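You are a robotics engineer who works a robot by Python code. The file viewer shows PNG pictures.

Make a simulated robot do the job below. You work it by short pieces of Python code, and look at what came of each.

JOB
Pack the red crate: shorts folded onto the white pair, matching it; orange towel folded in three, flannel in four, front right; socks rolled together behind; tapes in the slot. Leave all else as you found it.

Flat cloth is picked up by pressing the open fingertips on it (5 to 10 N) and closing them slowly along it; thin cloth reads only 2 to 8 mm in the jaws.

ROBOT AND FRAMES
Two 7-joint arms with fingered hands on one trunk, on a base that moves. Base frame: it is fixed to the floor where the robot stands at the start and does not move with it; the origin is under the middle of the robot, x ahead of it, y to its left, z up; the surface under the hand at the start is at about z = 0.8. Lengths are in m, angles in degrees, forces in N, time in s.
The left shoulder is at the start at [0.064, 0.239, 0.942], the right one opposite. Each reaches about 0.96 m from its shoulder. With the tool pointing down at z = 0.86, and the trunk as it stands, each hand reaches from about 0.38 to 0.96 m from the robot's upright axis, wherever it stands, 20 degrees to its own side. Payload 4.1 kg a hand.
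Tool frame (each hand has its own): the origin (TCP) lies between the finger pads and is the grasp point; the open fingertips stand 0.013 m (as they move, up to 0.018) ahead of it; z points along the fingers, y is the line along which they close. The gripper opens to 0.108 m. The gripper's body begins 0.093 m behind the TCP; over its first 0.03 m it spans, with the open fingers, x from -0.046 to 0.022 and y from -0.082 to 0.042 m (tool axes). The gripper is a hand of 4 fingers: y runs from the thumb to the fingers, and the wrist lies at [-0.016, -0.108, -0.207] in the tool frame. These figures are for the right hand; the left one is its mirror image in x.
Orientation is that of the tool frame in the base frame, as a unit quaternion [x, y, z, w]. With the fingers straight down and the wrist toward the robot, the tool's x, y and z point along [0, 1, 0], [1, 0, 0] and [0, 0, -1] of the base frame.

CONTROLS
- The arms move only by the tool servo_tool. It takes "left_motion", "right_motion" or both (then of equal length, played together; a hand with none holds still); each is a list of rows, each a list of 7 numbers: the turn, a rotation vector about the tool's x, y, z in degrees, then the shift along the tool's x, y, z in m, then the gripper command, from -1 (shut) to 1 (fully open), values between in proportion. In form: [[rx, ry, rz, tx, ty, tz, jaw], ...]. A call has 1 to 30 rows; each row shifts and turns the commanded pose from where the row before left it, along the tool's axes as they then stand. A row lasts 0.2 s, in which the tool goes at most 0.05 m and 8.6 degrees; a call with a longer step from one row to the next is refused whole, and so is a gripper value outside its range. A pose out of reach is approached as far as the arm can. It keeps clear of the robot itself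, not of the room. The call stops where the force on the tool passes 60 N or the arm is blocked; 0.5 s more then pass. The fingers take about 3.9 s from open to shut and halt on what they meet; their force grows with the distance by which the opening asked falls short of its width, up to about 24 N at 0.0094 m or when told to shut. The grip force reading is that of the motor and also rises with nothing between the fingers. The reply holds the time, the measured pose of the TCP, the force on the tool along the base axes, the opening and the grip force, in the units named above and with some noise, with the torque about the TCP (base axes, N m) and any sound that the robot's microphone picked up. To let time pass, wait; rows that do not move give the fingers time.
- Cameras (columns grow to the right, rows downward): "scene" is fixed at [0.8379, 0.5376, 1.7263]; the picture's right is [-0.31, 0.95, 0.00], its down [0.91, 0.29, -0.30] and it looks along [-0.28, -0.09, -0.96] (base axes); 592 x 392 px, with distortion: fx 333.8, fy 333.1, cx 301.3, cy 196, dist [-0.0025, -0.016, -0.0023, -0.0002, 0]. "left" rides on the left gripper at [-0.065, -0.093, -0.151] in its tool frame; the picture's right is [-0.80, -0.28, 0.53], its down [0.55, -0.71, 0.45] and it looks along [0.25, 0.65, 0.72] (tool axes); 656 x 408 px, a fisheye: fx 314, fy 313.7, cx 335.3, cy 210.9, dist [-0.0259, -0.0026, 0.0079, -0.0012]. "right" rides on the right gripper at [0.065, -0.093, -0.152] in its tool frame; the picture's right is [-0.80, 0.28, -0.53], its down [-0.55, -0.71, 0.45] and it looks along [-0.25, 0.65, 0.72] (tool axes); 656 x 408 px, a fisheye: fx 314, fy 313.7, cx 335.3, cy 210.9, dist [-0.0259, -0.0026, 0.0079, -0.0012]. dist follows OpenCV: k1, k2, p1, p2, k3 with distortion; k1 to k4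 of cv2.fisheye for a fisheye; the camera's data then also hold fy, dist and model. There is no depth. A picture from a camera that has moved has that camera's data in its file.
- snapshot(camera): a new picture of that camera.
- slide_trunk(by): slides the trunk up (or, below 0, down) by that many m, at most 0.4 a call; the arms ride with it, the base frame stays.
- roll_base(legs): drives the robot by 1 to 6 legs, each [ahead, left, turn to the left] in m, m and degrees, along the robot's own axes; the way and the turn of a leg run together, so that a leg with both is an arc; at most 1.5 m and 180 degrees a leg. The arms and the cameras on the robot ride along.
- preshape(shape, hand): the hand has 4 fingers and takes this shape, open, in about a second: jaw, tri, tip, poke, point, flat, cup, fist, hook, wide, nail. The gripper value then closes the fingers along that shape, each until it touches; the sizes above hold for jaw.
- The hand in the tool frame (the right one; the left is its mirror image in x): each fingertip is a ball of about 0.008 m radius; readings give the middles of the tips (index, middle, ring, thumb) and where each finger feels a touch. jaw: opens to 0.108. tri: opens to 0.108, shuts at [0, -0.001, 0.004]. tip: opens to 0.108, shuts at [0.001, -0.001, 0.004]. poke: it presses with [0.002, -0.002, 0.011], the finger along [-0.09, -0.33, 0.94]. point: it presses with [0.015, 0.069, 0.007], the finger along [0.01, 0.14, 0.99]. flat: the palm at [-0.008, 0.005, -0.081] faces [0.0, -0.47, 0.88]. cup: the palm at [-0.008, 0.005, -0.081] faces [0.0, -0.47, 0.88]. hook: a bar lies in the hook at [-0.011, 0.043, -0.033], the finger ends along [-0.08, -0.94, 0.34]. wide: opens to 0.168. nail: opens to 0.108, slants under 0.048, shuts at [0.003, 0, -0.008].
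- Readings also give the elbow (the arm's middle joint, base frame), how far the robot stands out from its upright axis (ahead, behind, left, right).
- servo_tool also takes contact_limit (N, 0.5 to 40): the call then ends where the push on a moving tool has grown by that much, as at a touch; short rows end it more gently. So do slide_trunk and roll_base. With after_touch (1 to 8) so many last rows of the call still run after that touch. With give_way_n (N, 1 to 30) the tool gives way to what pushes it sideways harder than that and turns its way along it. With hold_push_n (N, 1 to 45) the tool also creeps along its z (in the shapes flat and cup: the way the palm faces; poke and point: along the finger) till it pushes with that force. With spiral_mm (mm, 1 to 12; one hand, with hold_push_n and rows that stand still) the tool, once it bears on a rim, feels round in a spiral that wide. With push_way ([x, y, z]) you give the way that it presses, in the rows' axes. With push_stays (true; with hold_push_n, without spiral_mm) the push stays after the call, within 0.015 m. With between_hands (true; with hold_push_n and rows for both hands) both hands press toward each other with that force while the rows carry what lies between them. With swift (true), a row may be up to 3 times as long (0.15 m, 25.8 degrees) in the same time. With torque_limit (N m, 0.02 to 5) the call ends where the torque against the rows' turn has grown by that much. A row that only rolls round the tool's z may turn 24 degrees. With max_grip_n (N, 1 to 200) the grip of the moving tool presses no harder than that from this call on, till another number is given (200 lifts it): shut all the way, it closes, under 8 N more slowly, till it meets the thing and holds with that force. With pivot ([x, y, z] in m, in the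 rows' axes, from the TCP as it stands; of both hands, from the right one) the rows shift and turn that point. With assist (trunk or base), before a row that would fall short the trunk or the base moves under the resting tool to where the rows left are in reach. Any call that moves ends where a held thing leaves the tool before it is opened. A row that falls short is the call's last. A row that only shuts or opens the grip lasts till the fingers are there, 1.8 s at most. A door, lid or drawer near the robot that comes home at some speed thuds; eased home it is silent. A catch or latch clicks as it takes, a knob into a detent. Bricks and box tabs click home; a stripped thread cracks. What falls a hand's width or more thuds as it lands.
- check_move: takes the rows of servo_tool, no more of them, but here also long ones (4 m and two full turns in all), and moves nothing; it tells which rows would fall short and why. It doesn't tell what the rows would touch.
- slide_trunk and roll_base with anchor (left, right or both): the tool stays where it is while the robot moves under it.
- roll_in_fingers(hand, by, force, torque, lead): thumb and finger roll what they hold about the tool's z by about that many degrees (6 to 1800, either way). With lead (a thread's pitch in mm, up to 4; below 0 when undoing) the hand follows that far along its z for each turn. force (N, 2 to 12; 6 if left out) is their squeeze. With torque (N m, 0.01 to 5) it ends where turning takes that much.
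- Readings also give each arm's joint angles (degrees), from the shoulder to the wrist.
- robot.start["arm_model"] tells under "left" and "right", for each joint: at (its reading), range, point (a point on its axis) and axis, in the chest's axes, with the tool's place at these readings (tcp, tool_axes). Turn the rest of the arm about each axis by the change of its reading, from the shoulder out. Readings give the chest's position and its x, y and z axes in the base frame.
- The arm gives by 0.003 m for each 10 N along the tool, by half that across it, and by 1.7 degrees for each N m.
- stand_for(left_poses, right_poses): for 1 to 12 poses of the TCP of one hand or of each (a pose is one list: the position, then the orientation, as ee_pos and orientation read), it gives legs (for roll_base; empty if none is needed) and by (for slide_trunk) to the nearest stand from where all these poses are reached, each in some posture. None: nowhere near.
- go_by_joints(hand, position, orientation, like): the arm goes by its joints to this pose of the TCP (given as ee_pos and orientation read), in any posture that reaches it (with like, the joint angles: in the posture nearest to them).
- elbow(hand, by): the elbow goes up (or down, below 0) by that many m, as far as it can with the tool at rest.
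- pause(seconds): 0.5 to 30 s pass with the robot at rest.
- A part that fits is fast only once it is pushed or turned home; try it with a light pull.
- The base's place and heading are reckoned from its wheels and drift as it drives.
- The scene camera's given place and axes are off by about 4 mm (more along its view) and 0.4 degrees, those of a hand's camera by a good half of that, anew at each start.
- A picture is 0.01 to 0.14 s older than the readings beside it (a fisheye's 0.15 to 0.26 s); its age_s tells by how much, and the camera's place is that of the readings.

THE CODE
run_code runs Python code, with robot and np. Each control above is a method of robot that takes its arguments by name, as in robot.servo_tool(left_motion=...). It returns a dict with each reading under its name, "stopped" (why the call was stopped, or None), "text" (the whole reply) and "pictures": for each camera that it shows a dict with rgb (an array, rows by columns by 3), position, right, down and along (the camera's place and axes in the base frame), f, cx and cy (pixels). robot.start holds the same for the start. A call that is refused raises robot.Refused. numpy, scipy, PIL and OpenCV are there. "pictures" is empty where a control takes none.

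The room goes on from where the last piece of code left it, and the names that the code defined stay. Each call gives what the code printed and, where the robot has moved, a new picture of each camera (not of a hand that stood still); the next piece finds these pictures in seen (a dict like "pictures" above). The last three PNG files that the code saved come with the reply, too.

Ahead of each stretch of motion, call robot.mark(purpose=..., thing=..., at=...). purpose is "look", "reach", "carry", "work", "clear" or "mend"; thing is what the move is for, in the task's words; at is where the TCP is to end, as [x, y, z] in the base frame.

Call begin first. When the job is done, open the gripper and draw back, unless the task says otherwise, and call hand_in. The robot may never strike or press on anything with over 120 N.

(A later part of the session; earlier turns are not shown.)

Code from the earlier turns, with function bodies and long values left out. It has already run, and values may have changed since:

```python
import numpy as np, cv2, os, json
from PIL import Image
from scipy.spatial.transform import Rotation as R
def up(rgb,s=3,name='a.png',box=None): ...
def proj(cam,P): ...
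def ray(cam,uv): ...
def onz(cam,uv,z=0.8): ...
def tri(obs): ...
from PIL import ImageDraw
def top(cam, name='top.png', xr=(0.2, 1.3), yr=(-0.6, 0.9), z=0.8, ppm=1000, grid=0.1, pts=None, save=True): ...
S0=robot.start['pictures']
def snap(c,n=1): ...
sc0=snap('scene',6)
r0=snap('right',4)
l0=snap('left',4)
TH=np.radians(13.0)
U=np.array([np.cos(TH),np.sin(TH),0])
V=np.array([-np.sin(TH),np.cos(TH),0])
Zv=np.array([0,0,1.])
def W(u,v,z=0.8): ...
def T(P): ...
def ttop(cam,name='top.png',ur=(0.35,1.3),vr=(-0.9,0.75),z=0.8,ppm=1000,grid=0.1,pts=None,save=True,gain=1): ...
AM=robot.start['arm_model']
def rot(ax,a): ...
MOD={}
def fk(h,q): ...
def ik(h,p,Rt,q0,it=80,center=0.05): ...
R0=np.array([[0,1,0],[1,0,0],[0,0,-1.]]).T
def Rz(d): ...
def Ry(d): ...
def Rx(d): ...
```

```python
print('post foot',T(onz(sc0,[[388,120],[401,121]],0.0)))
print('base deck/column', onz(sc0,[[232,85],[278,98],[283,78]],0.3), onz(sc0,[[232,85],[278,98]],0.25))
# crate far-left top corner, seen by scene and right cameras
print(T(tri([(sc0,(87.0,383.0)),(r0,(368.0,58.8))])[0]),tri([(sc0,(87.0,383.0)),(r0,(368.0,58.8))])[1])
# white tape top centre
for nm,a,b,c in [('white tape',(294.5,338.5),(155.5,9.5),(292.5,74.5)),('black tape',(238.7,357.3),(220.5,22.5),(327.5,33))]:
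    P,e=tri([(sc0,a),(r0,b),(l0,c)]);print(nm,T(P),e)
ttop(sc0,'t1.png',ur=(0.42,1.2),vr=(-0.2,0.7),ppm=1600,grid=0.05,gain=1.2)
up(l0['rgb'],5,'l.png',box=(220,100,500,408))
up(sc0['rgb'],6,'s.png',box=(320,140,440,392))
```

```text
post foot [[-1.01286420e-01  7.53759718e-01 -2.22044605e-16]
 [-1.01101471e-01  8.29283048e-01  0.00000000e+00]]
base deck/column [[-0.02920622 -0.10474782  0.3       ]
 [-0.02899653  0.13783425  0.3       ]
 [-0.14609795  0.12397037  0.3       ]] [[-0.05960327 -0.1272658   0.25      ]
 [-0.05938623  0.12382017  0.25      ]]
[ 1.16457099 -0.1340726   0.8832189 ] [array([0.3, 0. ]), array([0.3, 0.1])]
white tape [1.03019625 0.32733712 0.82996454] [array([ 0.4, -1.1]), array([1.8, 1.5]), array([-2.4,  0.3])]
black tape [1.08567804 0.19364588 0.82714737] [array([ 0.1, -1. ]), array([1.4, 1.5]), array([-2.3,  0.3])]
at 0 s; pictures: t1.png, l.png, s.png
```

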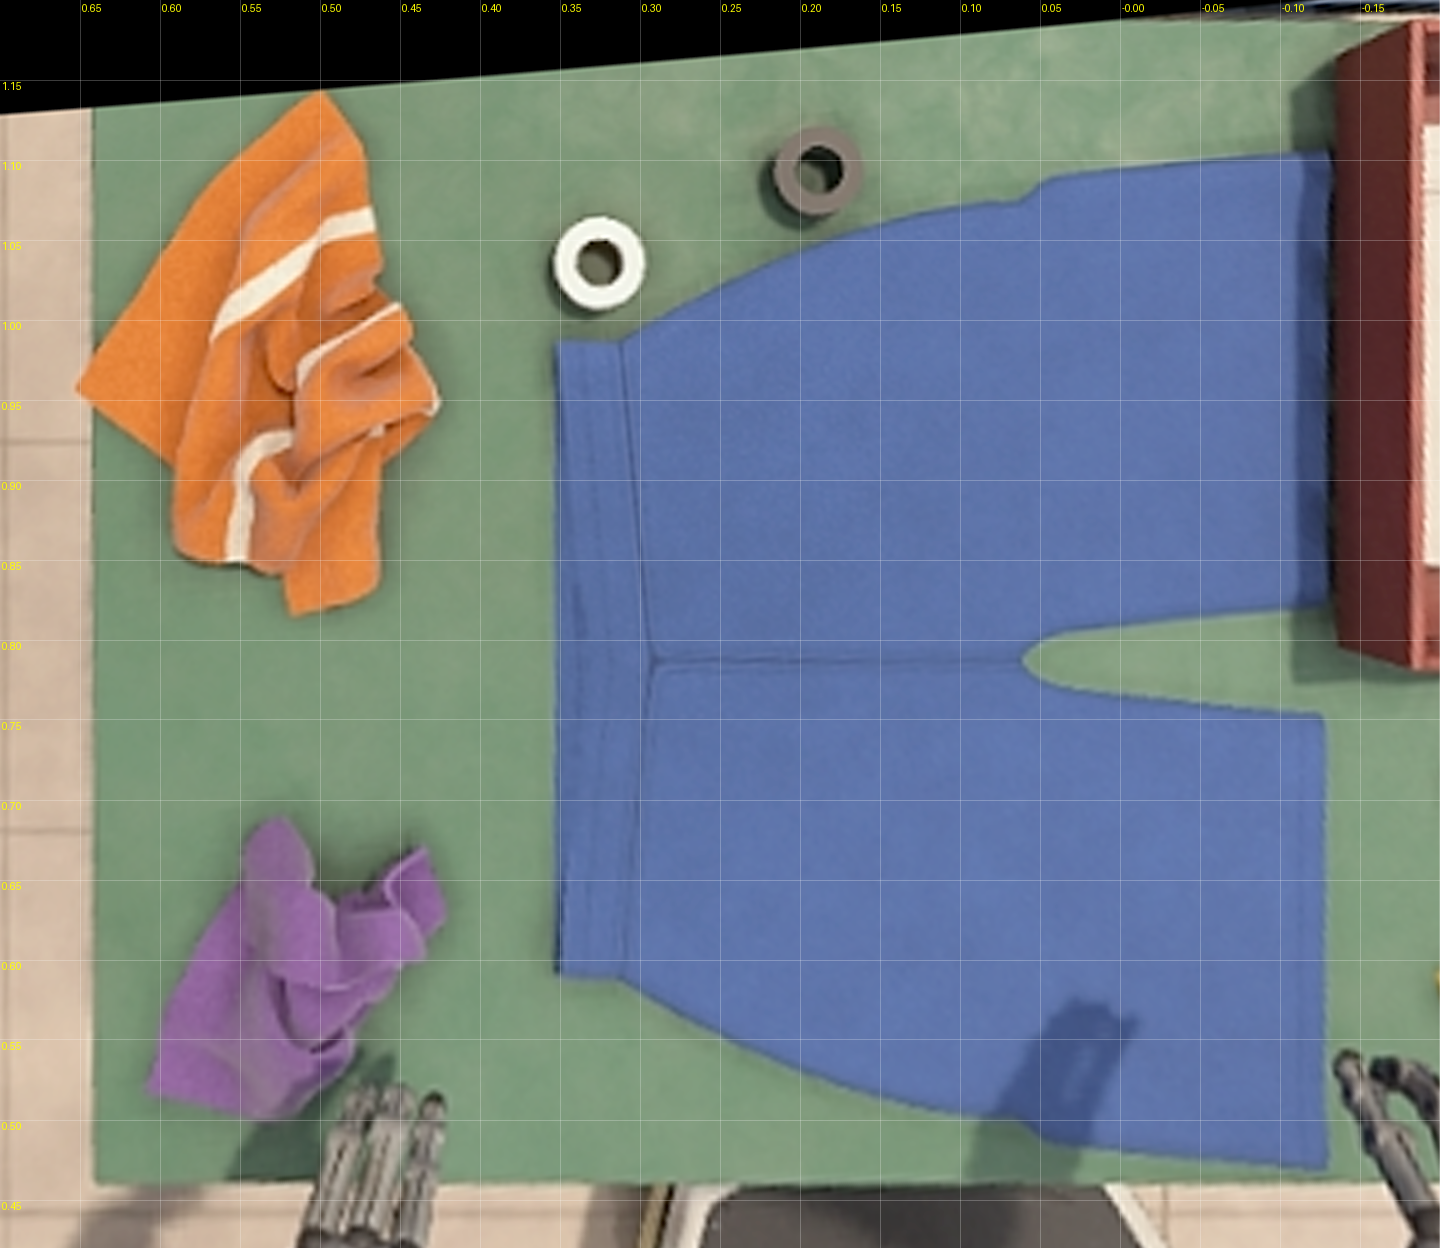

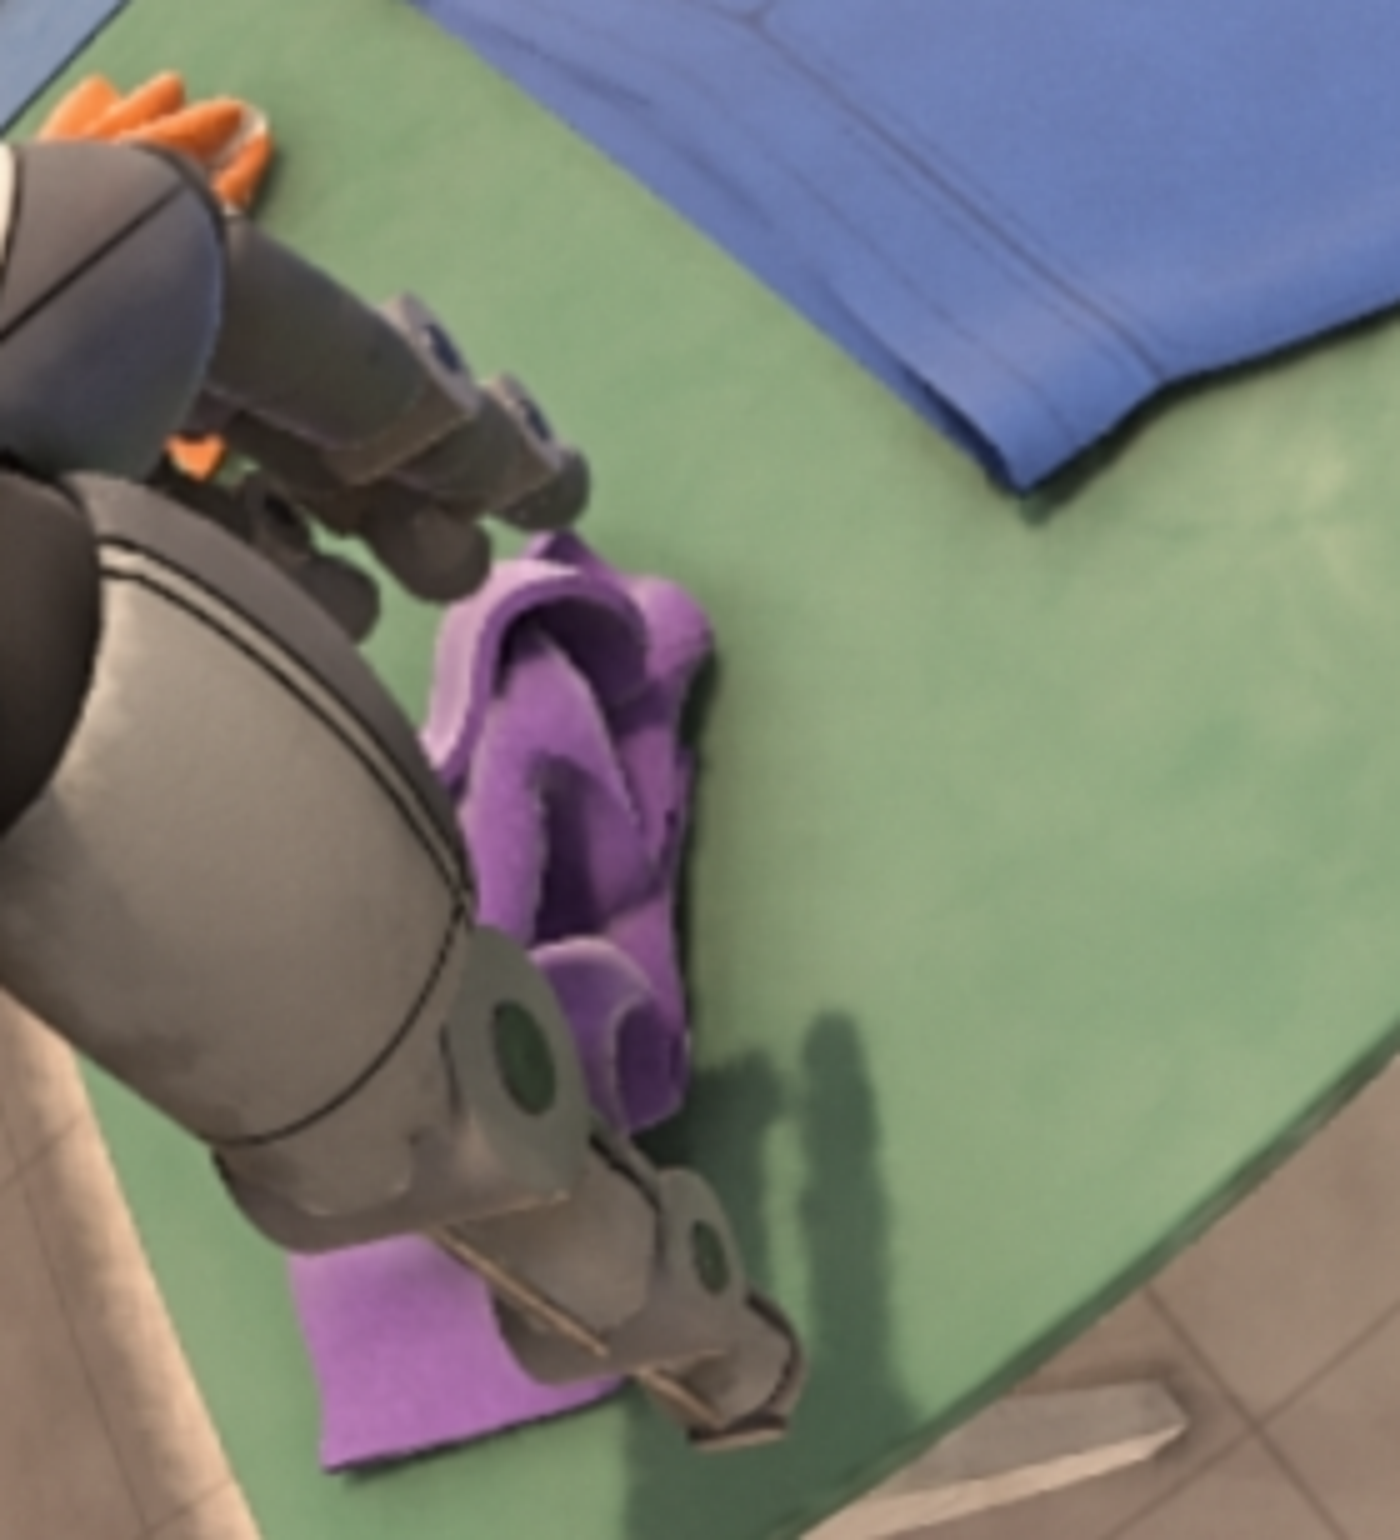

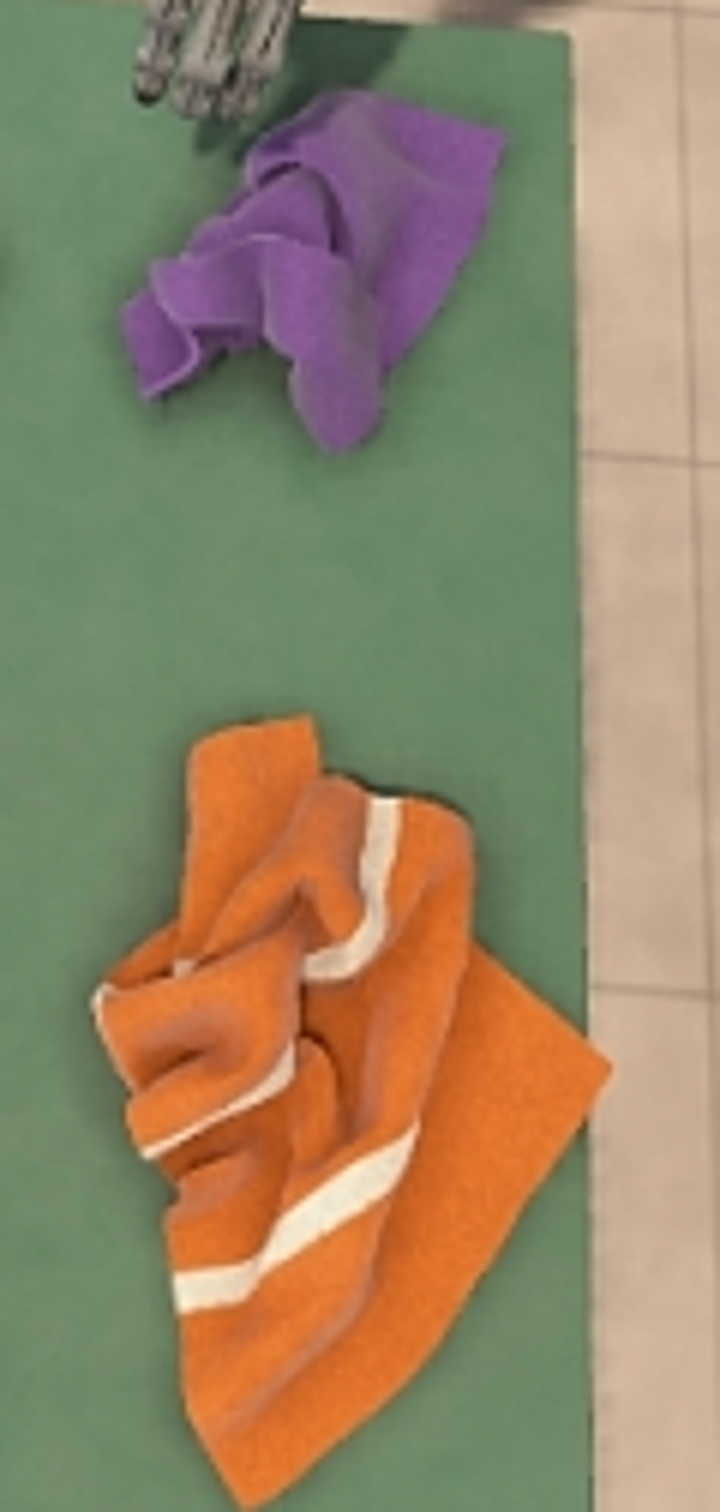

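```python
from scipy.spatial.transform import Slerp
from scipy.interpolate import CubicSpline, PchipInterpolator
print('table foot',T(onz(l0,[[457,383],[380,408]],0.03)))
ST=dict(robot.start)
JAW={'left':1.0,'right':1.0}
def upd(r):
    global ST
    ST=r; return r
def pose(h): return np.array(ST[h+'_ee_pos'],float),R.from_quat(ST[h+'_orientation']).as_matrix()
RT=Rz(13.0)
def ori(yaw=0,pitch=0,roll=0):
    # yaw about z from table +u; pitch>0: fingertips swing forward (away from the wrist); roll>0: tips swing to the hand's left
    return RT@Rz(yaw)@Ry(-pitch)@Rx(roll)@R0
def jw(w): return float(np.clip(2*w/0.108-1,-1,1))
def ypr(Rm):
    a=R.from_matrix(RT.T@Rm@R0.T).as_euler('ZYX',degrees=True);return np.array([a[0],-a[1],a[2]])
def status(r=None):
    r=r or ST
    for h in ('left','right'):
        print(h,'uvz',np.round(T(r[h+'_ee_pos']),4),'ypr',np.round(ypr(R.from_quat(r[h+'_orientation']).as_matrix()),1),'F',np.round(T(np.array(r[h+'_force'])),1),'open',r[h+'_opening'],'grip',r[h+'_finger_force'],'q',np.round(r[h+'_joint angles']).astype(int).tolist())
    b=r['robot x, y, heading'];print('t',r['t'],'base',np.round(T([b[0],b[1],0])[:2],3),round(b[2]-13,1),'chest z',r['chest position'][2],'stopped:',r['stopped'])
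def curve(h,wps):
    # wps: list of (u,v,z,yaw,pitch,roll,opening or None); returns function of key index s
    p,Rm=pose(h);a=ypr(Rm)
    K=[np.r_[T(p),a,JAW[h]]]
    for w in wps:
        w=list(w)+[None]*(7-len(w));k=K[-1].copy()
        for i in range(6):
            if w[i] is not None:k[i]=w[i]
        if w[6] is not None:k[6]=jw(w[6])
        K.append(k)
    K=np.array(K)
    if abs(K[1,3]-K[0,3])>270: K[0,3]+=360*np.sign(K[1,3]-K[0,3])
    return K
def plan(left=None,right=None,v=0.03,w=6.0,ease=True,nmin=2):
    Ks={h:curve(h,x) for h,x in (('left',left),('right',right)) if x is not None}
    n=len(next(iter(Ks.values())));assert all(len(K)==n for K in Ks.values())
    d=np.zeros(n-1)
    for K in Ks.values():
        Rs=[ori(*k[3:6]) for k in K]
        ang=np.array([np.degrees(R.from_matrix(Rs[i].T@Rs[i+1]).magnitude()) for i in range(n-1)])
        d=np.maximum(d,np.maximum(np.linalg.norm(np.diff(K[:,:3],axis=0),axis=1)/v,ang/w))
        d=np.maximum(d,np.abs(np.diff(K[:,6]))/0.25)
    d=np.maximum(d,0.3);s=np.r_[0,np.cumsum(d)]
    N=max(nmin,int(np.ceil(s[-1]+(2 if ease else 0))))
    while True:
        vel=np.ones(N)
        if ease and N>=4: vel[[0,-1]]=0.35;vel[[1,-2]]=0.7
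        ss=np.r_[0,np.cumsum(vel)];ss*=s[-1]/ss[-1]
        out={};ok=True;path={}
        for h,K in Ks.items():
            Q=PchipInterpolator(s,K)(ss) if n>2 else K[0]+(K[1]-K[0])*(ss/s[-1])[:,None]
            rows=[];path[h]=Q
            for i in range(N):
                Ra,Rb=ori(*Q[i,3:6]),ori(*Q[i+1,3:6])
                rv=np.degrees(R.from_matrix(Ra.T@Rb).as_rotvec());t=Ra.T@(W(*Q[i+1,:3])-W(*Q[i,:3]))
                if np.linalg.norm(rv)>8.4 or np.linalg.norm(t)>0.049: ok=False
                rows.append([*map(float,rv),*map(float,t),float(np.clip(Q[i+1,6],-1,1))])
            out[h]=rows
        if ok: return out,path
        N+=1
def go(left=None,right=None,v=0.03,w=6.0,ease=True,nmin=2,check=False,quiet=False,**kw):
    rows,path=plan(left,right,v,w,ease,nmin)
    N=len(next(iter(rows.values())))
    if check:
        if N>30: print('rows',N,'checking merged')
        return robot.check_move(**{h+'_motion':merge(x) for h,x in rows.items()})
    nc=int(np.ceil(N/30));m=int(np.ceil(N/nc))
    for i in range(0,N,m):
        r=upd(robot.servo_tool(**{h+'_motion':x[i:i+m] for h,x in rows.items()},**kw))
        for h in rows: JAW[h]=rows[h][min(i+m,N)-1][6]
        if r['stopped']: break
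    if not quiet: status()
    return r
def merge(rows):
    k=int(np.ceil(len(rows)/30));out=[]
    for i in range(0,len(rows),k):
        Rm=np.eye(3);t=np.zeros(3)
        for r in rows[i:i+k]:
            t=t+Rm@np.array(r[3:6]);Rm=Rm@R.from_rotvec(r[:3],degrees=True).as_matrix()
        out.append([*map(float,R.from_matrix(Rm).as_rotvec(degrees=True)),*map(float,t),r[6]])
    return out
Q0={'left':[20,50,30,100,60,-70,40],'right':[20,50,-30,100,-60,70,-40]}
def reach(h,w,base,dz,q0=None):
    # base=(u,v,heading in table frame)
    Rb=RT@Rz(base[2]);c=W(base[0],base[1],0.941+dz)
    q,e,mg,pts=ik(h,Rb.T@(W(*w[:3])-c),Rb.T@ori(*w[3:6]),q0 if q0 is not None else Q0[h])
    return q,e,mg,T(pts@Rb.T+c)
for base in [(0.21,0.03,0),(0.23,0.03,0),(0.23,-0.02,0),(0.23,0.1,0)]:
  for dz in (0.25,0.32):
    o=[]
    for h,w in [('left',(0.61,0.32,0.812,0,0,0)),('right',(0.495,-0.078,0.812,0,0,0)),('right',(0.55,-0.078,0.9,0,0,0)),('right',(0.787,-0.078,1.09,0,0,0)),('left',(0.985,0.32,0.83,0,0,0)),('right',(1.09,-0.078,0.83,0,0,0)),
                ('left',(0.82,0.075,0.82,90,0,0)),('right',(1.04,0.075,0.82,90,0,0)),('left',(0.865,-0.19,0.83,0,0,0)),('right',(0.865,-0.42,0.83,0,0,0))]:
        q,e,mg,_=reach(h,w,base,dz);o.append(int(mg) if e<0.003 else -round(e,3))
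    print(base,dz,o)
print(robot.start['left_ee_pos'],robot.start['left_orientation'])
status()
```

```text
table foot [[0.49193966 0.58436373 0.03      ]
 [0.58296932 0.85534116 0.03      ]]
(0.21, 0.03, 0) 0.25 [np.float64(-0.007), np.float64(-0.027), np.float64(-0.089), 32, 48, 5, np.float64(-0.08), np.float64(-0.088), 21, 21]
(0.21, 0.03, 0) 0.32 [8, 7, np.float64(-0.01), 30, 53, np.float64(-0.019), np.float64(-0.003), np.float64(-0.114), 16, 26]
(0.23, 0.03, 0) 0.25 [np.float64(-0.036), np.float64(-0.038), np.float64(-0.117), 29, 47, 21, np.float64(-0.1), np.float64(-0.065), 22, 26]
(0.23, 0.03, 0) 0.32 [7, 6, np.float64(-0.029), 27, 52, 5, np.float64(-0.022), np.float64(-0.091), 17, 33]
(0.23, -0.02, 0) 0.25 [2, 4, np.float64(-0.029), 32, 49, 18, np.float64(-0.064), np.float64(-0.083), 28, 39]
(0.23, -0.02, 0) 0.32 [8, 11, 4, 30, 54, np.float64(-0.008), 2, np.float64(-0.109), 23, 39]
(0.23, 0.1, 0) 0.25 [np.float64(-0.024), np.float64(-0.119), np.float64(-0.242), 26, 44, 17, np.float64(-0.137), np.float64(-0.051), 10, np.float64(-0.004)]
(0.23, 0.1, 0) 0.32 [7, np.float64(-0.013), np.float64(-0.117), 24, 50, 5, np.float64(-0.049), np.float64(-0.077), 4, np.float64(-0.008)]
[0.399, 0.544, 0.937] [0.707, 0.707, -0.001, -0.001]
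left uvz [0.5111 0.4403 0.937 ] ypr [-13.   -0.2  -0. ] F [0. 0. 0.] open 0.1074 grip 0.0 q [-16, 82, 59, 127, 92, -96, 27]
right uvz [ 0.5616 -0.0301  1.011 ] ypr [-13.   -0.1   0.1] F [0. 0. 0.] open 0.1078 grip 0.2 q [114, 32, -63, 84, -101, 99, -105]
t 0.0 base [ 0.001 -0.   ] -13.0 chest z 0.9411 stopped: None
at 0 s; pictures: none, as the robot has not moved
```

```python
def margins(lst,base,dz):
    o=[]
    for h,w in lst:
        q,e,mg,_=reach(h,w,base,dz);o.append(int(mg) if e<0.003 else -int(e*1000))
    return o
A=[('left',(0.61,0.32,0.812,0,0,0)),('right',(0.495,-0.078,0.812,0,0,0)),('right',(0.495,-0.078,0.87,0,0,0)),('right',(0.55,-0.078,0.9,0,0,0)),('right',(0.787,-0.078,1.09,0,0,0)),('left',(0.787,0.32,1.0,0,0,0))]
for base in [(0.1,0.0,0),(0.1,0.1,0),(0.05,0.1,0),(0.15,0.05,0)]:
    for dz in (0.3,0.36): print(base,dz,margins(A,base,dz))
B=[('left',(0.985,0.32,0.83,0,0,0)),('right',(1.09,-0.078,0.83,0,0,0)),('right',(1.12,-0.078,0.83,0,0,0)),('right',(0.787,-0.078,1.09,0,0,0)),('left',(0.787,0.32,1.0,0,0,0))]
for base in [(0.27,0.0,0),(0.27,0.1,0),(0.3,0.05,0)]:
    for dz in (0.3,0.36): print(base,dz,margins(B,base,dz))
C=[('left',(0.82,0.075,0.82,90,0,0)),('right',(1.04,0.075,0.82,90,0,0)),('left',(0.82,0.075,1.2,90,0,0)),('right',(1.04,0.075,1.2,90,0,0))]
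for bu in (0.28,0.34):
  for bv in (-0.1,-0.25,-0.35):
    for hd in (30,45,60):
        print((bu,bv,hd),margins(C,(bu,bv,hd),0.33))
```

```text
(0.1, 0.0, 0) 0.3 [19, 14, 9, 14, 51, 34]
(0.1, 0.0, 0) 0.36 [28, 9, 14, 17, 51, 37]
(0.1, 0.1, 0) 0.3 [19, 3, 2, 7, 51, 31]
(0.1, 0.1, 0) 0.36 [27, -10, 3, 10, 50, 35]
(0.05, 0.1, 0) 0.3 [26, 6, 9, 16, 43, 41]
(0.05, 0.1, 0) 0.36 [34, -7, 6, 14, 47, 41]
(0.15, 0.05, 0) 0.3 [12, 5, -16, 3, 41, 22]
(0.15, 0.05, 0) 0.36 [21, 3, 6, 8, 41, 26]
(0.27, 0.0, 0) 0.3 [49, 35, 18, 22, 4]
(0.27, 0.0, 0) 0.36 [54, 22, -9, 21, 7]
(0.27, 0.1, 0) 0.3 [44, 32, 17, 17, 2]
(0.27, 0.1, 0) 0.36 [49, 25, 2, 16, 4]
(0.3, 0.05, 0) 0.3 [45, 48, 36, 14, -32]
(0.3, 0.05, 0) 0.36 [50, 42, 28, 12, 3]
(0.28, -0.1, 30) [2, 37, 24, 41]
(0.28, -0.1, 45) [-29, 58, 19, 38]
(0.28, -0.1, 60) [-284, 8, 3, -269]
(0.28, -0.25, 30) [9, -24, 25, 22]
(0.28, -0.25, 45) [13, 34, 24, 35]
(0.28, -0.25, 60) [-138, 2, 14, -248]
(0.28, -0.35, 30) [15, -95, 24, -46]
(0.28, -0.35, 45) [16, -19, 25, 24]
(0.28, -0.35, 60) [-105, 2, 18, -233]
(0.34, -0.1, 30) [-14, 53, 17, 33]
(0.34, -0.1, 45) [-14, 53, 25, 29]
(0.34, -0.1, 60) [-161, 10, 14, -221]
(0.34, -0.25, 30) [8, 27, 23, 31]
(0.34, -0.25, 45) [7, 49, 27, 26]
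(0.34, -0.25, 60) [5, 6, 25, -174]
(0.34, -0.35, 30) [14, -46, 24, 6]
(0.34, -0.35, 45) [13, 29, 27, 27]
(0.34, -0.35, 60) [10, 5, 27, -168]
at 0 s; pictures: none, as the robot has not moved
```

```python
robot.mark(purpose='reach',thing='shorts',at=W(0.50,-0.078,0.812).tolist())
r=upd(robot.slide_trunk(by=0.3,anchor='both'));status()
r=upd(robot.roll_base(legs=[[0.097,0.0225,13.0]]));status()
print(r['text'])
wl=[(0.612,0.322,0.86,0,5,0,0.04)];wr=[(0.497,-0.078,0.86,0,5,0,0.04)]
print(go(wl,wr,check=True))
```

```text
left uvz [0.5115 0.44   0.9367] ypr [-13.   -0.1  -0.1] F [ 1.1 -0.1 -0.9] open 0.1074 grip 0.1 q [-25, 54, 26, 132, 55, -72, 16]
right uvz [ 0.5615 -0.0297  1.0104] ypr [-13.   -0.2  -0. ] F [ 0.5 -0.6  0.3] open 0.1078 grip 0.1 q [93, 25, -78, 99, -123, 86, -85]
t 4.9 base [ 0.001 -0.   ] -13.0 chest z 1.2387 stopped: None
left uvz [0.498  0.5592 0.9359] ypr [ 0.3 -0.2 -0.1] F [ 1.6 -1.6  1.1] open 0.1074 grip 0.0 q [-25, 55, 26, 132, 55, -72, 16]
right uvz [0.6546 0.1126 1.0098] ypr [ 0.2 -0.3 -0.1] F [ 0.8 -0.3  1.8] open 0.1078 grip 0.0 q [93, 25, -78, 99, -123, 86, -85]
t 6.5 base [0.096 0.011] 0.5 chest z 1.2386 stopped: None
t: 6.5
left_ee_pos: [0.3594, 0.6569, 0.9359]
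left_orientation: [0.62, 0.784, -0.002, 0.0]
left_force: [1.9, -1.2, 1.1]
left_ft_torque: [0.14, 0.24, 0.03]
left_opening: 0.1074
left_finger_force: 0.0
left_shape: jaw
left_fingertips: [[-0.0088, 0.0613, 0.0036], [0.0094, 0.0618, 0.0043], [0.0281, 0.0624, 0.0001], [0.0066, -0.0607, 0.002]]
left_joint angles: [-25.1, 54.6, 25.5, 132.1, 55.1, -72.5, 15.6]
left_elbow: [-0.07, 0.565, 1.045]
right_ee_pos: [0.6125, 0.257, 1.0098]
right_orientation: [0.621, 0.784, -0.003, -0.001]
right_force: [0.8, -0.1, 1.8]
right_ft_torque: [-0.03, 0.22, 0.02]
right_opening: 0.1078
right_finger_force: 0.0
right_shape: jaw
right_fingertips: [[0.0088, 0.0603, 0.0043], [-0.0102, 0.0619, 0.0035], [-0.0288, 0.0622, -0.0005], [-0.0067, -0.061, 0.001]]
right_joint angles: [92.7, 24.9, -78.5, 98.9, -123.0, 86.4, -84.9]
right_elbow: [0.613, -0.095, 1.29]
trunk travel left (down, up): [-0.746, 0.194]
robot x, y, heading: [0.0914, 0.0327, 13.5]
stands out: [0.64, 0.29, 0.64, 0.32]
chest position: [0.0984, 0.039, 1.2386]
chest axes: [[0.9734, 0.2292, -0.0039], [-0.2293, 0.9734, -0.0028], [0.0032, 0.0036, 1.0]]
{'stopped': None, 'text': 'every row is in reach\nleft fingertips at the last pose, as now bent (base frame): [[0.584, 0.455, 0.863], [0.581, 0.473, 0.863], [0.576, 0.491, 0.867], [0.462, 0.443, 0.854]]\nright fingertips at the last pose, as now bent (base frame): [[0.558, 0.057, 0.862], [0.563, 0.038, 0.862], [0.567, 0.021, 0.866], [0.443, 0.014, 0.853]]', 'every row is in reach': '', 'left fingertips at the last pose, as now bent (base frame)': [[0.584, 0.455, 0.863], [0.581, 0.473, 0.863], [0.576, 0.491, 0.867], [0.462, 0.443, 0.854]], 'right fingertips at the last pose, as now bent (base frame)': [[0.558, 0.057, 0.862], [0.563, 0.038, 0.862], [0.567, 0.021, 0.866], [0.443, 0.014, 0.853]], 'pictures':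 {}}
at 6 s; pictures: scene, right, left
```

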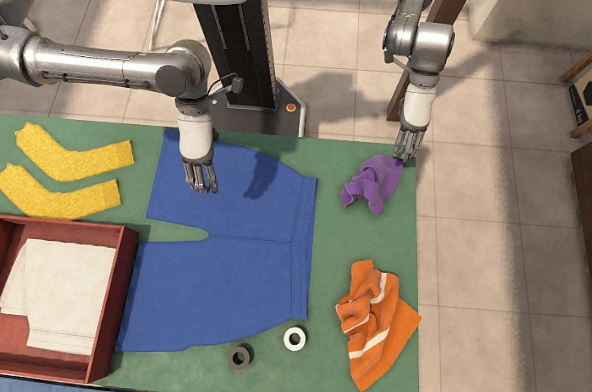

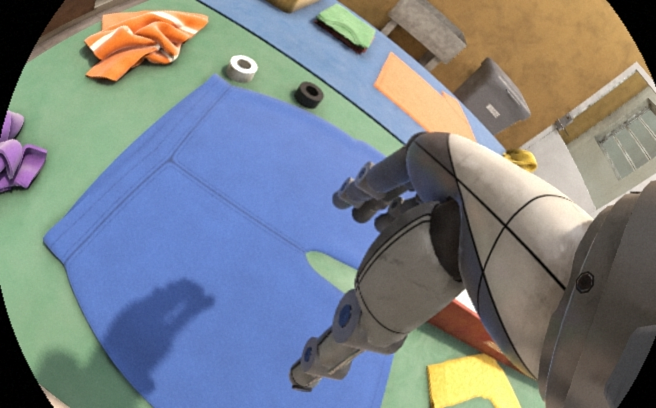

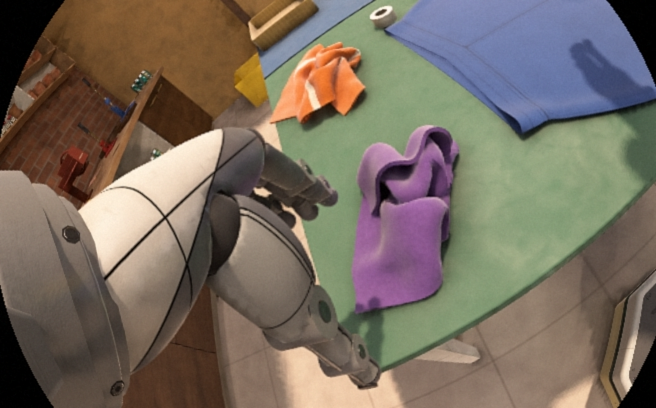

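```python
l1=snap('left',4);r1=snap('right',4);sc1=snap('scene',6)
r=go(wl,wr)
print(r['left_fingertips'],r['right_fingertips'])
l2=snap('left',2);r2=snap('right',2)
ttop(l2,'a.png',ur=(0.42,0.8),vr=(0.1,0.5),ppm=2000,grid=0.05,z=0.803)
ttop(r2,'b.png',ur=(0.42,0.85),vr=(-0.25,0.2),ppm=2000,grid=0.05,z=0.803)
```

```text
left uvz [0.6098 0.3214 0.8616] ypr [-0.   5.   0.3] F [ 0.9  1.  -0.2] open 0.0394 grip 0.0 q [0, 35, -18, 132, 11, -81, 35]
right uvz [ 0.4951 -0.0795  0.8609] ypr [0.2 5.3 0.1] F [-0.5 -0.6  2.1] open 0.0415 grip 0.1 q [76, 36, -101, 139, -155, 99, -56]
t 10.0 base [0.096 0.011] 0.4 chest z 1.2386 stopped: None
[[-0.0099, 0.0269, 0.0038], [0.0107, 0.0276, 0.0038], [0.0269, 0.0279, 0.0008], [0.0018, -0.0288, 0.0032]] [[0.0094, 0.0276, 0.0031], [-0.0096, 0.0279, 0.0045], [-0.0275, 0.0275, -0.0003], [-0.0016, -0.0288, 0.0025]]
at 10 s; pictures: scene, right, left, a.png, b.png
```

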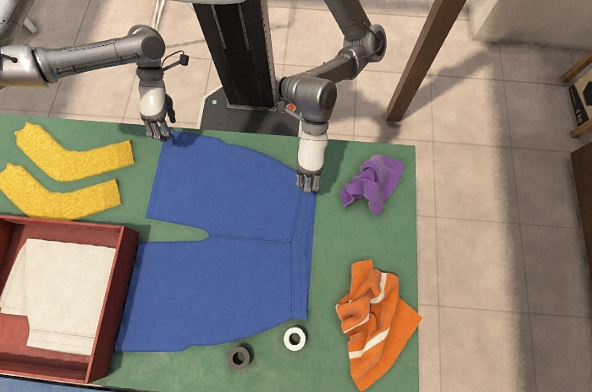

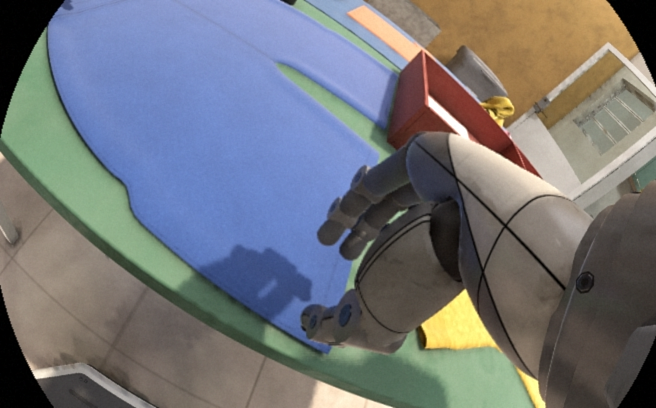

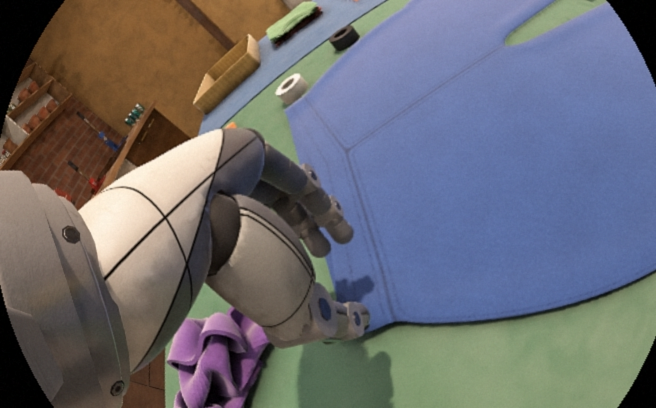

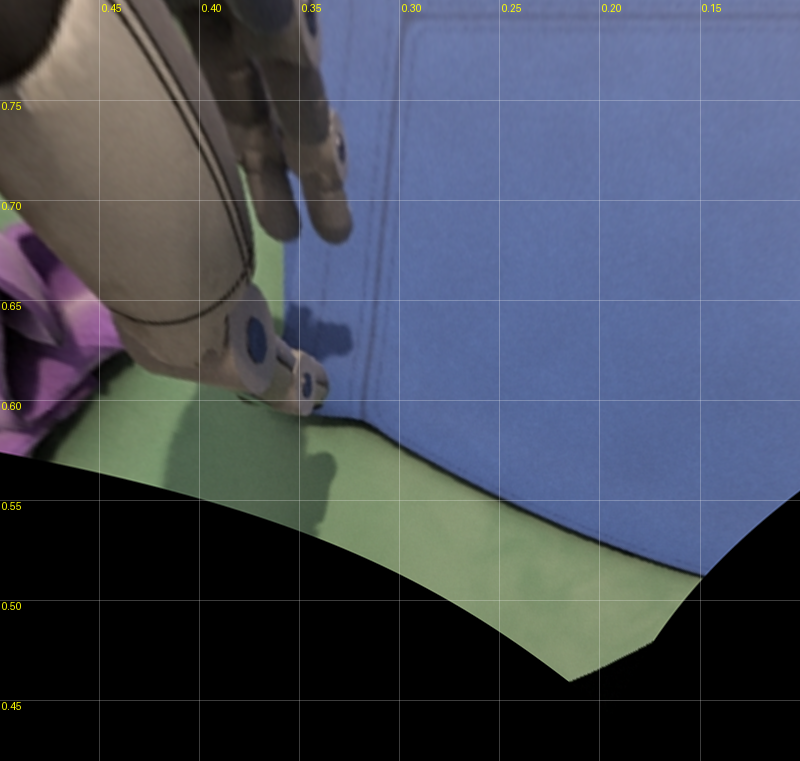

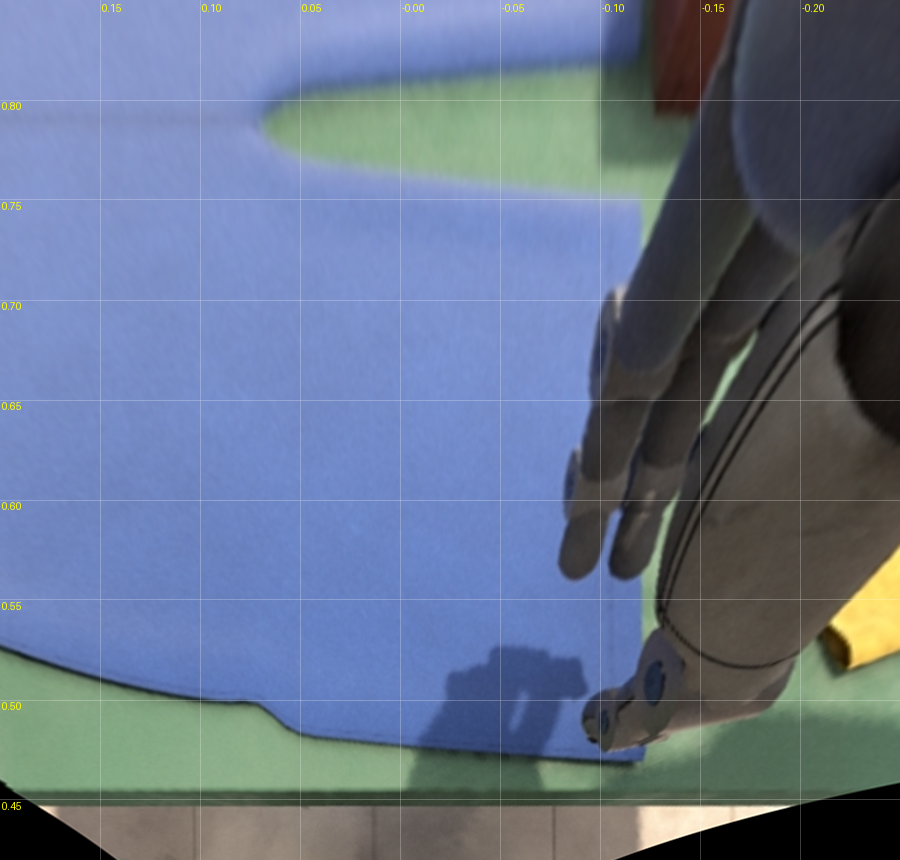

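```python
def still(hands,n,jaw=None):
    out={}
    for h in hands:
        j=JAW[h] if jaw is None else jaw
        js=np.linspace(JAW[h],j,n+1)[1:]
        out[h+'_motion']=[[0,0,0,0,0,0,float(x)] for x in js];JAW[h]=float(j)
    return out
def tips(h,r=None):
    r=r or ST;p=np.array(r[h+'_ee_pos']);Rm=R.from_quat(r[h+'_orientation']).as_matrix()
    return np.round(T(np.array(r[h+'_fingertips'])@Rm.T+p),4)
r=go([(0.6125,0.326,0.828,0,5,0)],[(0.494,-0.070,0.828,0,5,0)],v=0.015)
r=go([(0.6125,0.326,0.803,0,5,0)],[(0.494,-0.070,0.803,0,5,0)],v=0.002,ease=False,contact_limit=5)
print(r['text'])
r=upd(robot.servo_tool(**still(['left','right'],4),hold_push_n=6));status()
print(tips('left'),tips('right'))
print(r['text'])
```

```text
left uvz [0.6121 0.3246 0.8279] ypr [-0.1  4.9 -0.3] F [2.  0.8 2.3] open 0.0394 grip 0.1 q [-2, 34, -19, 128, 10, -75, 34]
right uvz [ 0.4943 -0.0701  0.8271] ypr [-0.3  5.1  0. ] F [-0.2  0.8  1.5] open 0.0415 grip 0.0 q [73, 33, -103, 135, -158, 99, -55]
t 11.4 base [0.096 0.011] 0.4 chest z 1.2386 stopped: None
left uvz [0.6129 0.3262 0.8158] ypr [ 0.   4.9 -0.3] F [1.9 0.9 0.3] open 0.0388 grip 0.0 q [-2, 33, -19, 126, 9, -73, 34]
right uvz [ 0.494  -0.0694  0.8151] ypr [-0.3  4.5 -0.1] F [-0.8  1.4  1.7] open 0.0418 grip 0.1 q [72, 33, -104, 133, -159, 98, -55]
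t 13.8 base [0.096 0.011] 0.4 chest z 1.2385 stopped: stopped in row 9 (left hand): the force on the tool changed by as much as was asked; the commanded pose now lies on the row's line, as far along as the tool got
t: 13.8
left_ee_pos: [0.5238, 0.4557, 0.8158]
left_orientation: [0.622, 0.782, 0.032, 0.029]
left_force: [1.6, 1.3, 0.3]
left_ft_torque: [-0.1, 0.48, -0.16]
left_opening: 0.0388
left_finger_force: 0.0
left_shape: jaw
left_fingertips: [[-0.0099, 0.0269, 0.0038], [0.0107, 0.0276, 0.0038], [0.0269, 0.0279, 0.0008], [0.0017, -0.0278, 0.0026]]
left_touch: [-, -, -, [-0.0017, -0.0319, 0.013]]
left_joint angles: [-2.4, 33.3, -19.0, 125.9, 9.3, -72.7, 33.8]
left_elbow: [0.074, 0.483, 0.912]
right_ee_pos: [0.497, 0.0435, 0.8151]
right_orientation: [0.624, 0.78, 0.03, 0.025]
right_force: [-1.1, 1.2, 1.7]
right_ft_torque: [-0.1, -0.21, -0.23]
right_opening: 0.0418
right_finger_force: 0.1
right_shape: jaw
right_fingertips: [[0.0094, 0.0276, 0.0031], [-0.0096, 0.0279, 0.0045], [-0.0275, 0.0275, -0.0003], [-0.0018, -0.029, 0.0029]]
right_joint angles: [72.3, 32.9, -104.0, 133.3, -158.8, 97.5, -55.3]
right_elbow: [0.608, -0.196, 1.159]
left joints allow a turn about the tool's z of: [290.0, -100.0]
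right joints allow a turn about the tool's z of: [330.0, -10.0]
trunk travel left (down, up): [-0.746, 0.194]
robot x, y, heading: [0.0913, 0.0326, 13.4]
stands out: [0.58, 0.29, 0.52, 0.42]
chest position: [0.0977, 0.0362, 1.2385]
chest axes: [[0.9734, 0.229, -0.0028], [-0.229, 0.9734, -0.0007], [0.0026, 0.0014, 1.0]]
stopped in row 9 (left hand): the force on the tool changed by as much as was asked; the commanded pose now lies on the row's line, as far along as the tool got
left uvz [0.6128 0.3263 0.8144] ypr [-0.1  4.8 -0.3] F [-1.5  0.2  8.2] open 0.0394 grip 1.8 q [-2, 33, -19, 126, 10, -72, 34]
right uvz [ 0.4932 -0.0697  0.8152] ypr [-0.3  4.2  0. ] F [-0.7  2.   7.1] open 0.0398 grip 0.0 q [72, 33, -104, 133, -159, 97, -55]
t 15.1 base [0.096 0.011] 0.4 chest z 1.2387 stopped: None
[[0.6363 0.318  0.8118]
 [0.6392 0.3366 0.8136]
 [0.6346 0.3528 0.8161]
 [0.5872 0.3281 0.8102]] [[ 0.521  -0.0605  0.8142]
 [ 0.5213 -0.0795  0.8128]
 [ 0.5204 -0.0974  0.8175]
 [ 0.4661 -0.0719  0.81  ]]
t: 15.1
left_ee_pos: [0.5237, 0.4558, 0.8144]
left_orientation: [0.623, 0.781, 0.031, 0.028]
left_force: [-1.5, -0.1, 8.2]
left_mean force: [0.47, 2.14, 5.51]
left_ft_torque: [-0.02, 0.7, -0.1]
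left_opening: 0.0394
left_finger_force: 1.8
left_shape: jaw
left_fingertips: [[-0.0082, 0.0232, 0.0046], [0.0104, 0.0262, 0.0029], [0.0265, 0.0218, 0.0], [0.0017, -0.0259, 0.002]]
left_touch: [-, -, -, [-0.0021, -0.0289, 0.0116]]
left_joint angles: [-2.3, 33.3, -19.1, 125.5, 9.5, -72.5, 33.7]
left_elbow: [0.075, 0.483, 0.912]
right_ee_pos: [0.4962, 0.043, 0.8152]
right_orientation: [0.624, 0.78, 0.029, 0.023]
right_force: [-1.1, 1.8, 7.1]
right_mean force: [-1.07, 1.68, 6.11]
right_ft_torque: [-0.18, 0.15, -0.2]
right_opening: 0.0398
right_finger_force: 0.0
right_shape: jaw
right_fingertips: [[0.0094, 0.0276, 0.0031], [-0.0096, 0.0279, 0.0045], [-0.0275, 0.0275, -0.0003], [-0.0023, -0.0274, 0.0032]]
right_touch: [-, -, -, [0.0022, -0.0313, 0.0138]]
right_joint angles: [72.3, 33.1, -103.9, 133.3, -158.6, 97.1, -55.4]
right_elbow: [0.608, -0.197, 1.159]
left joints allow a turn about the tool's z of: [290.0, -100.0]
right joints allow a turn about the tool's z of: [330.0, -10.0]
trunk travel left (down, up): [-0.746, 0.194]
robot x, y, heading: [0.0913, 0.0326, 13.4]
stands out: [0.58, 0.29, 0.52, 0.42]
chest position: [0.0965, 0.0358, 1.2387]
chest axes: [[0.9734, 0.229, -0.0018], [-0.229, 0.9734, -0.0006], [0.0016, 0.001, 1.0]]
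at 15 s; pictures: scene, right, left
```

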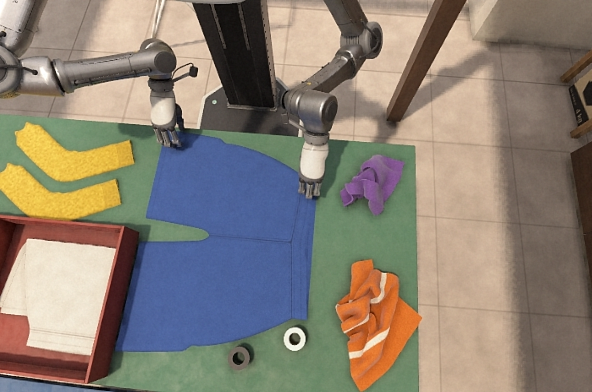

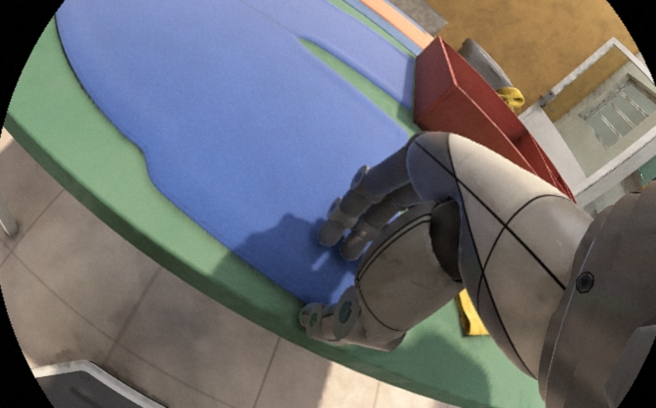

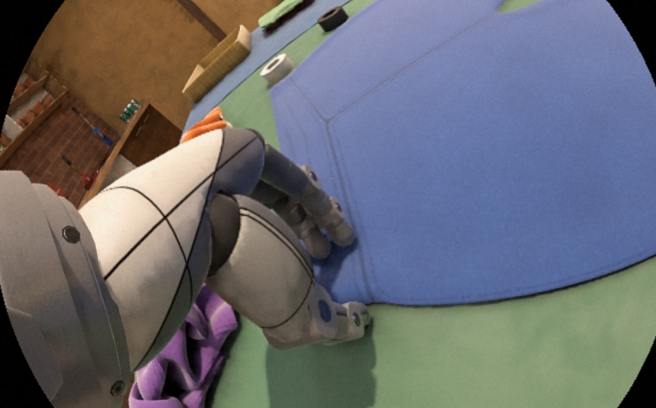

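```python
def brief(r=None):
    r=r or ST
    for ln in r['text'].split('\n'):
        if any(k in ln for k in ('touch','sound','heard','mean force','short','slip')): print('  ',ln)
def zoom(name='z.png',s=4,hands=('left','right'),n=2):
    ims=[]
    for h in hands:
        c=snap(h,n);box=(230,150,450,400) if h=='left' else (210,150,430,400)
        ims.append(np.asarray(Image.fromarray(c['rgb']).crop(box).resize((220*s,250*s),Image.BICUBIC)))
    im=np.hstack(ims);im=(255*(im/255.)**0.8).astype(np.uint8);Image.fromarray(im).save(name)
r=upd(robot.servo_tool(**still(['left','right'],8,-1),hold_push_n=6));status();brief()
print(tips('left'),tips('right'))
zoom()
```

```text
left uvz [0.6137 0.326  0.8141] ypr [-0.1  5.2 -0.3] F [ 2.  -0.8  6.5] open 0.0065 grip 23.4 q [-2, 33, -19, 125, 9, -72, 34]
right uvz [ 0.4939 -0.07    0.8128] ypr [-0.3  4.6 -0.1] F [-1.2  2.   6.3] open 0.0078 grip 24.0 q [72, 33, -104, 133, -159, 97, -55]
t 19.4 base [0.096 0.011] 0.4 chest z 1.2387 stopped: None
   left_mean force: [1.84, 1.1, 5.88]
   right_mean force: [-0.2, 1.01, 5.42]
[[0.6225 0.3176 0.8105]
 [0.6253 0.3358 0.8106]
 [0.6207 0.3528 0.8142]
 [0.6079 0.3242 0.8127]] [[ 0.5041 -0.0615  0.8097]
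 [ 0.5064 -0.0807  0.8108]
 [ 0.5022 -0.0973  0.8132]
 [ 0.4885 -0.0684  0.8111]]
at 19 s; pictures: scene, right, left, z.png
```

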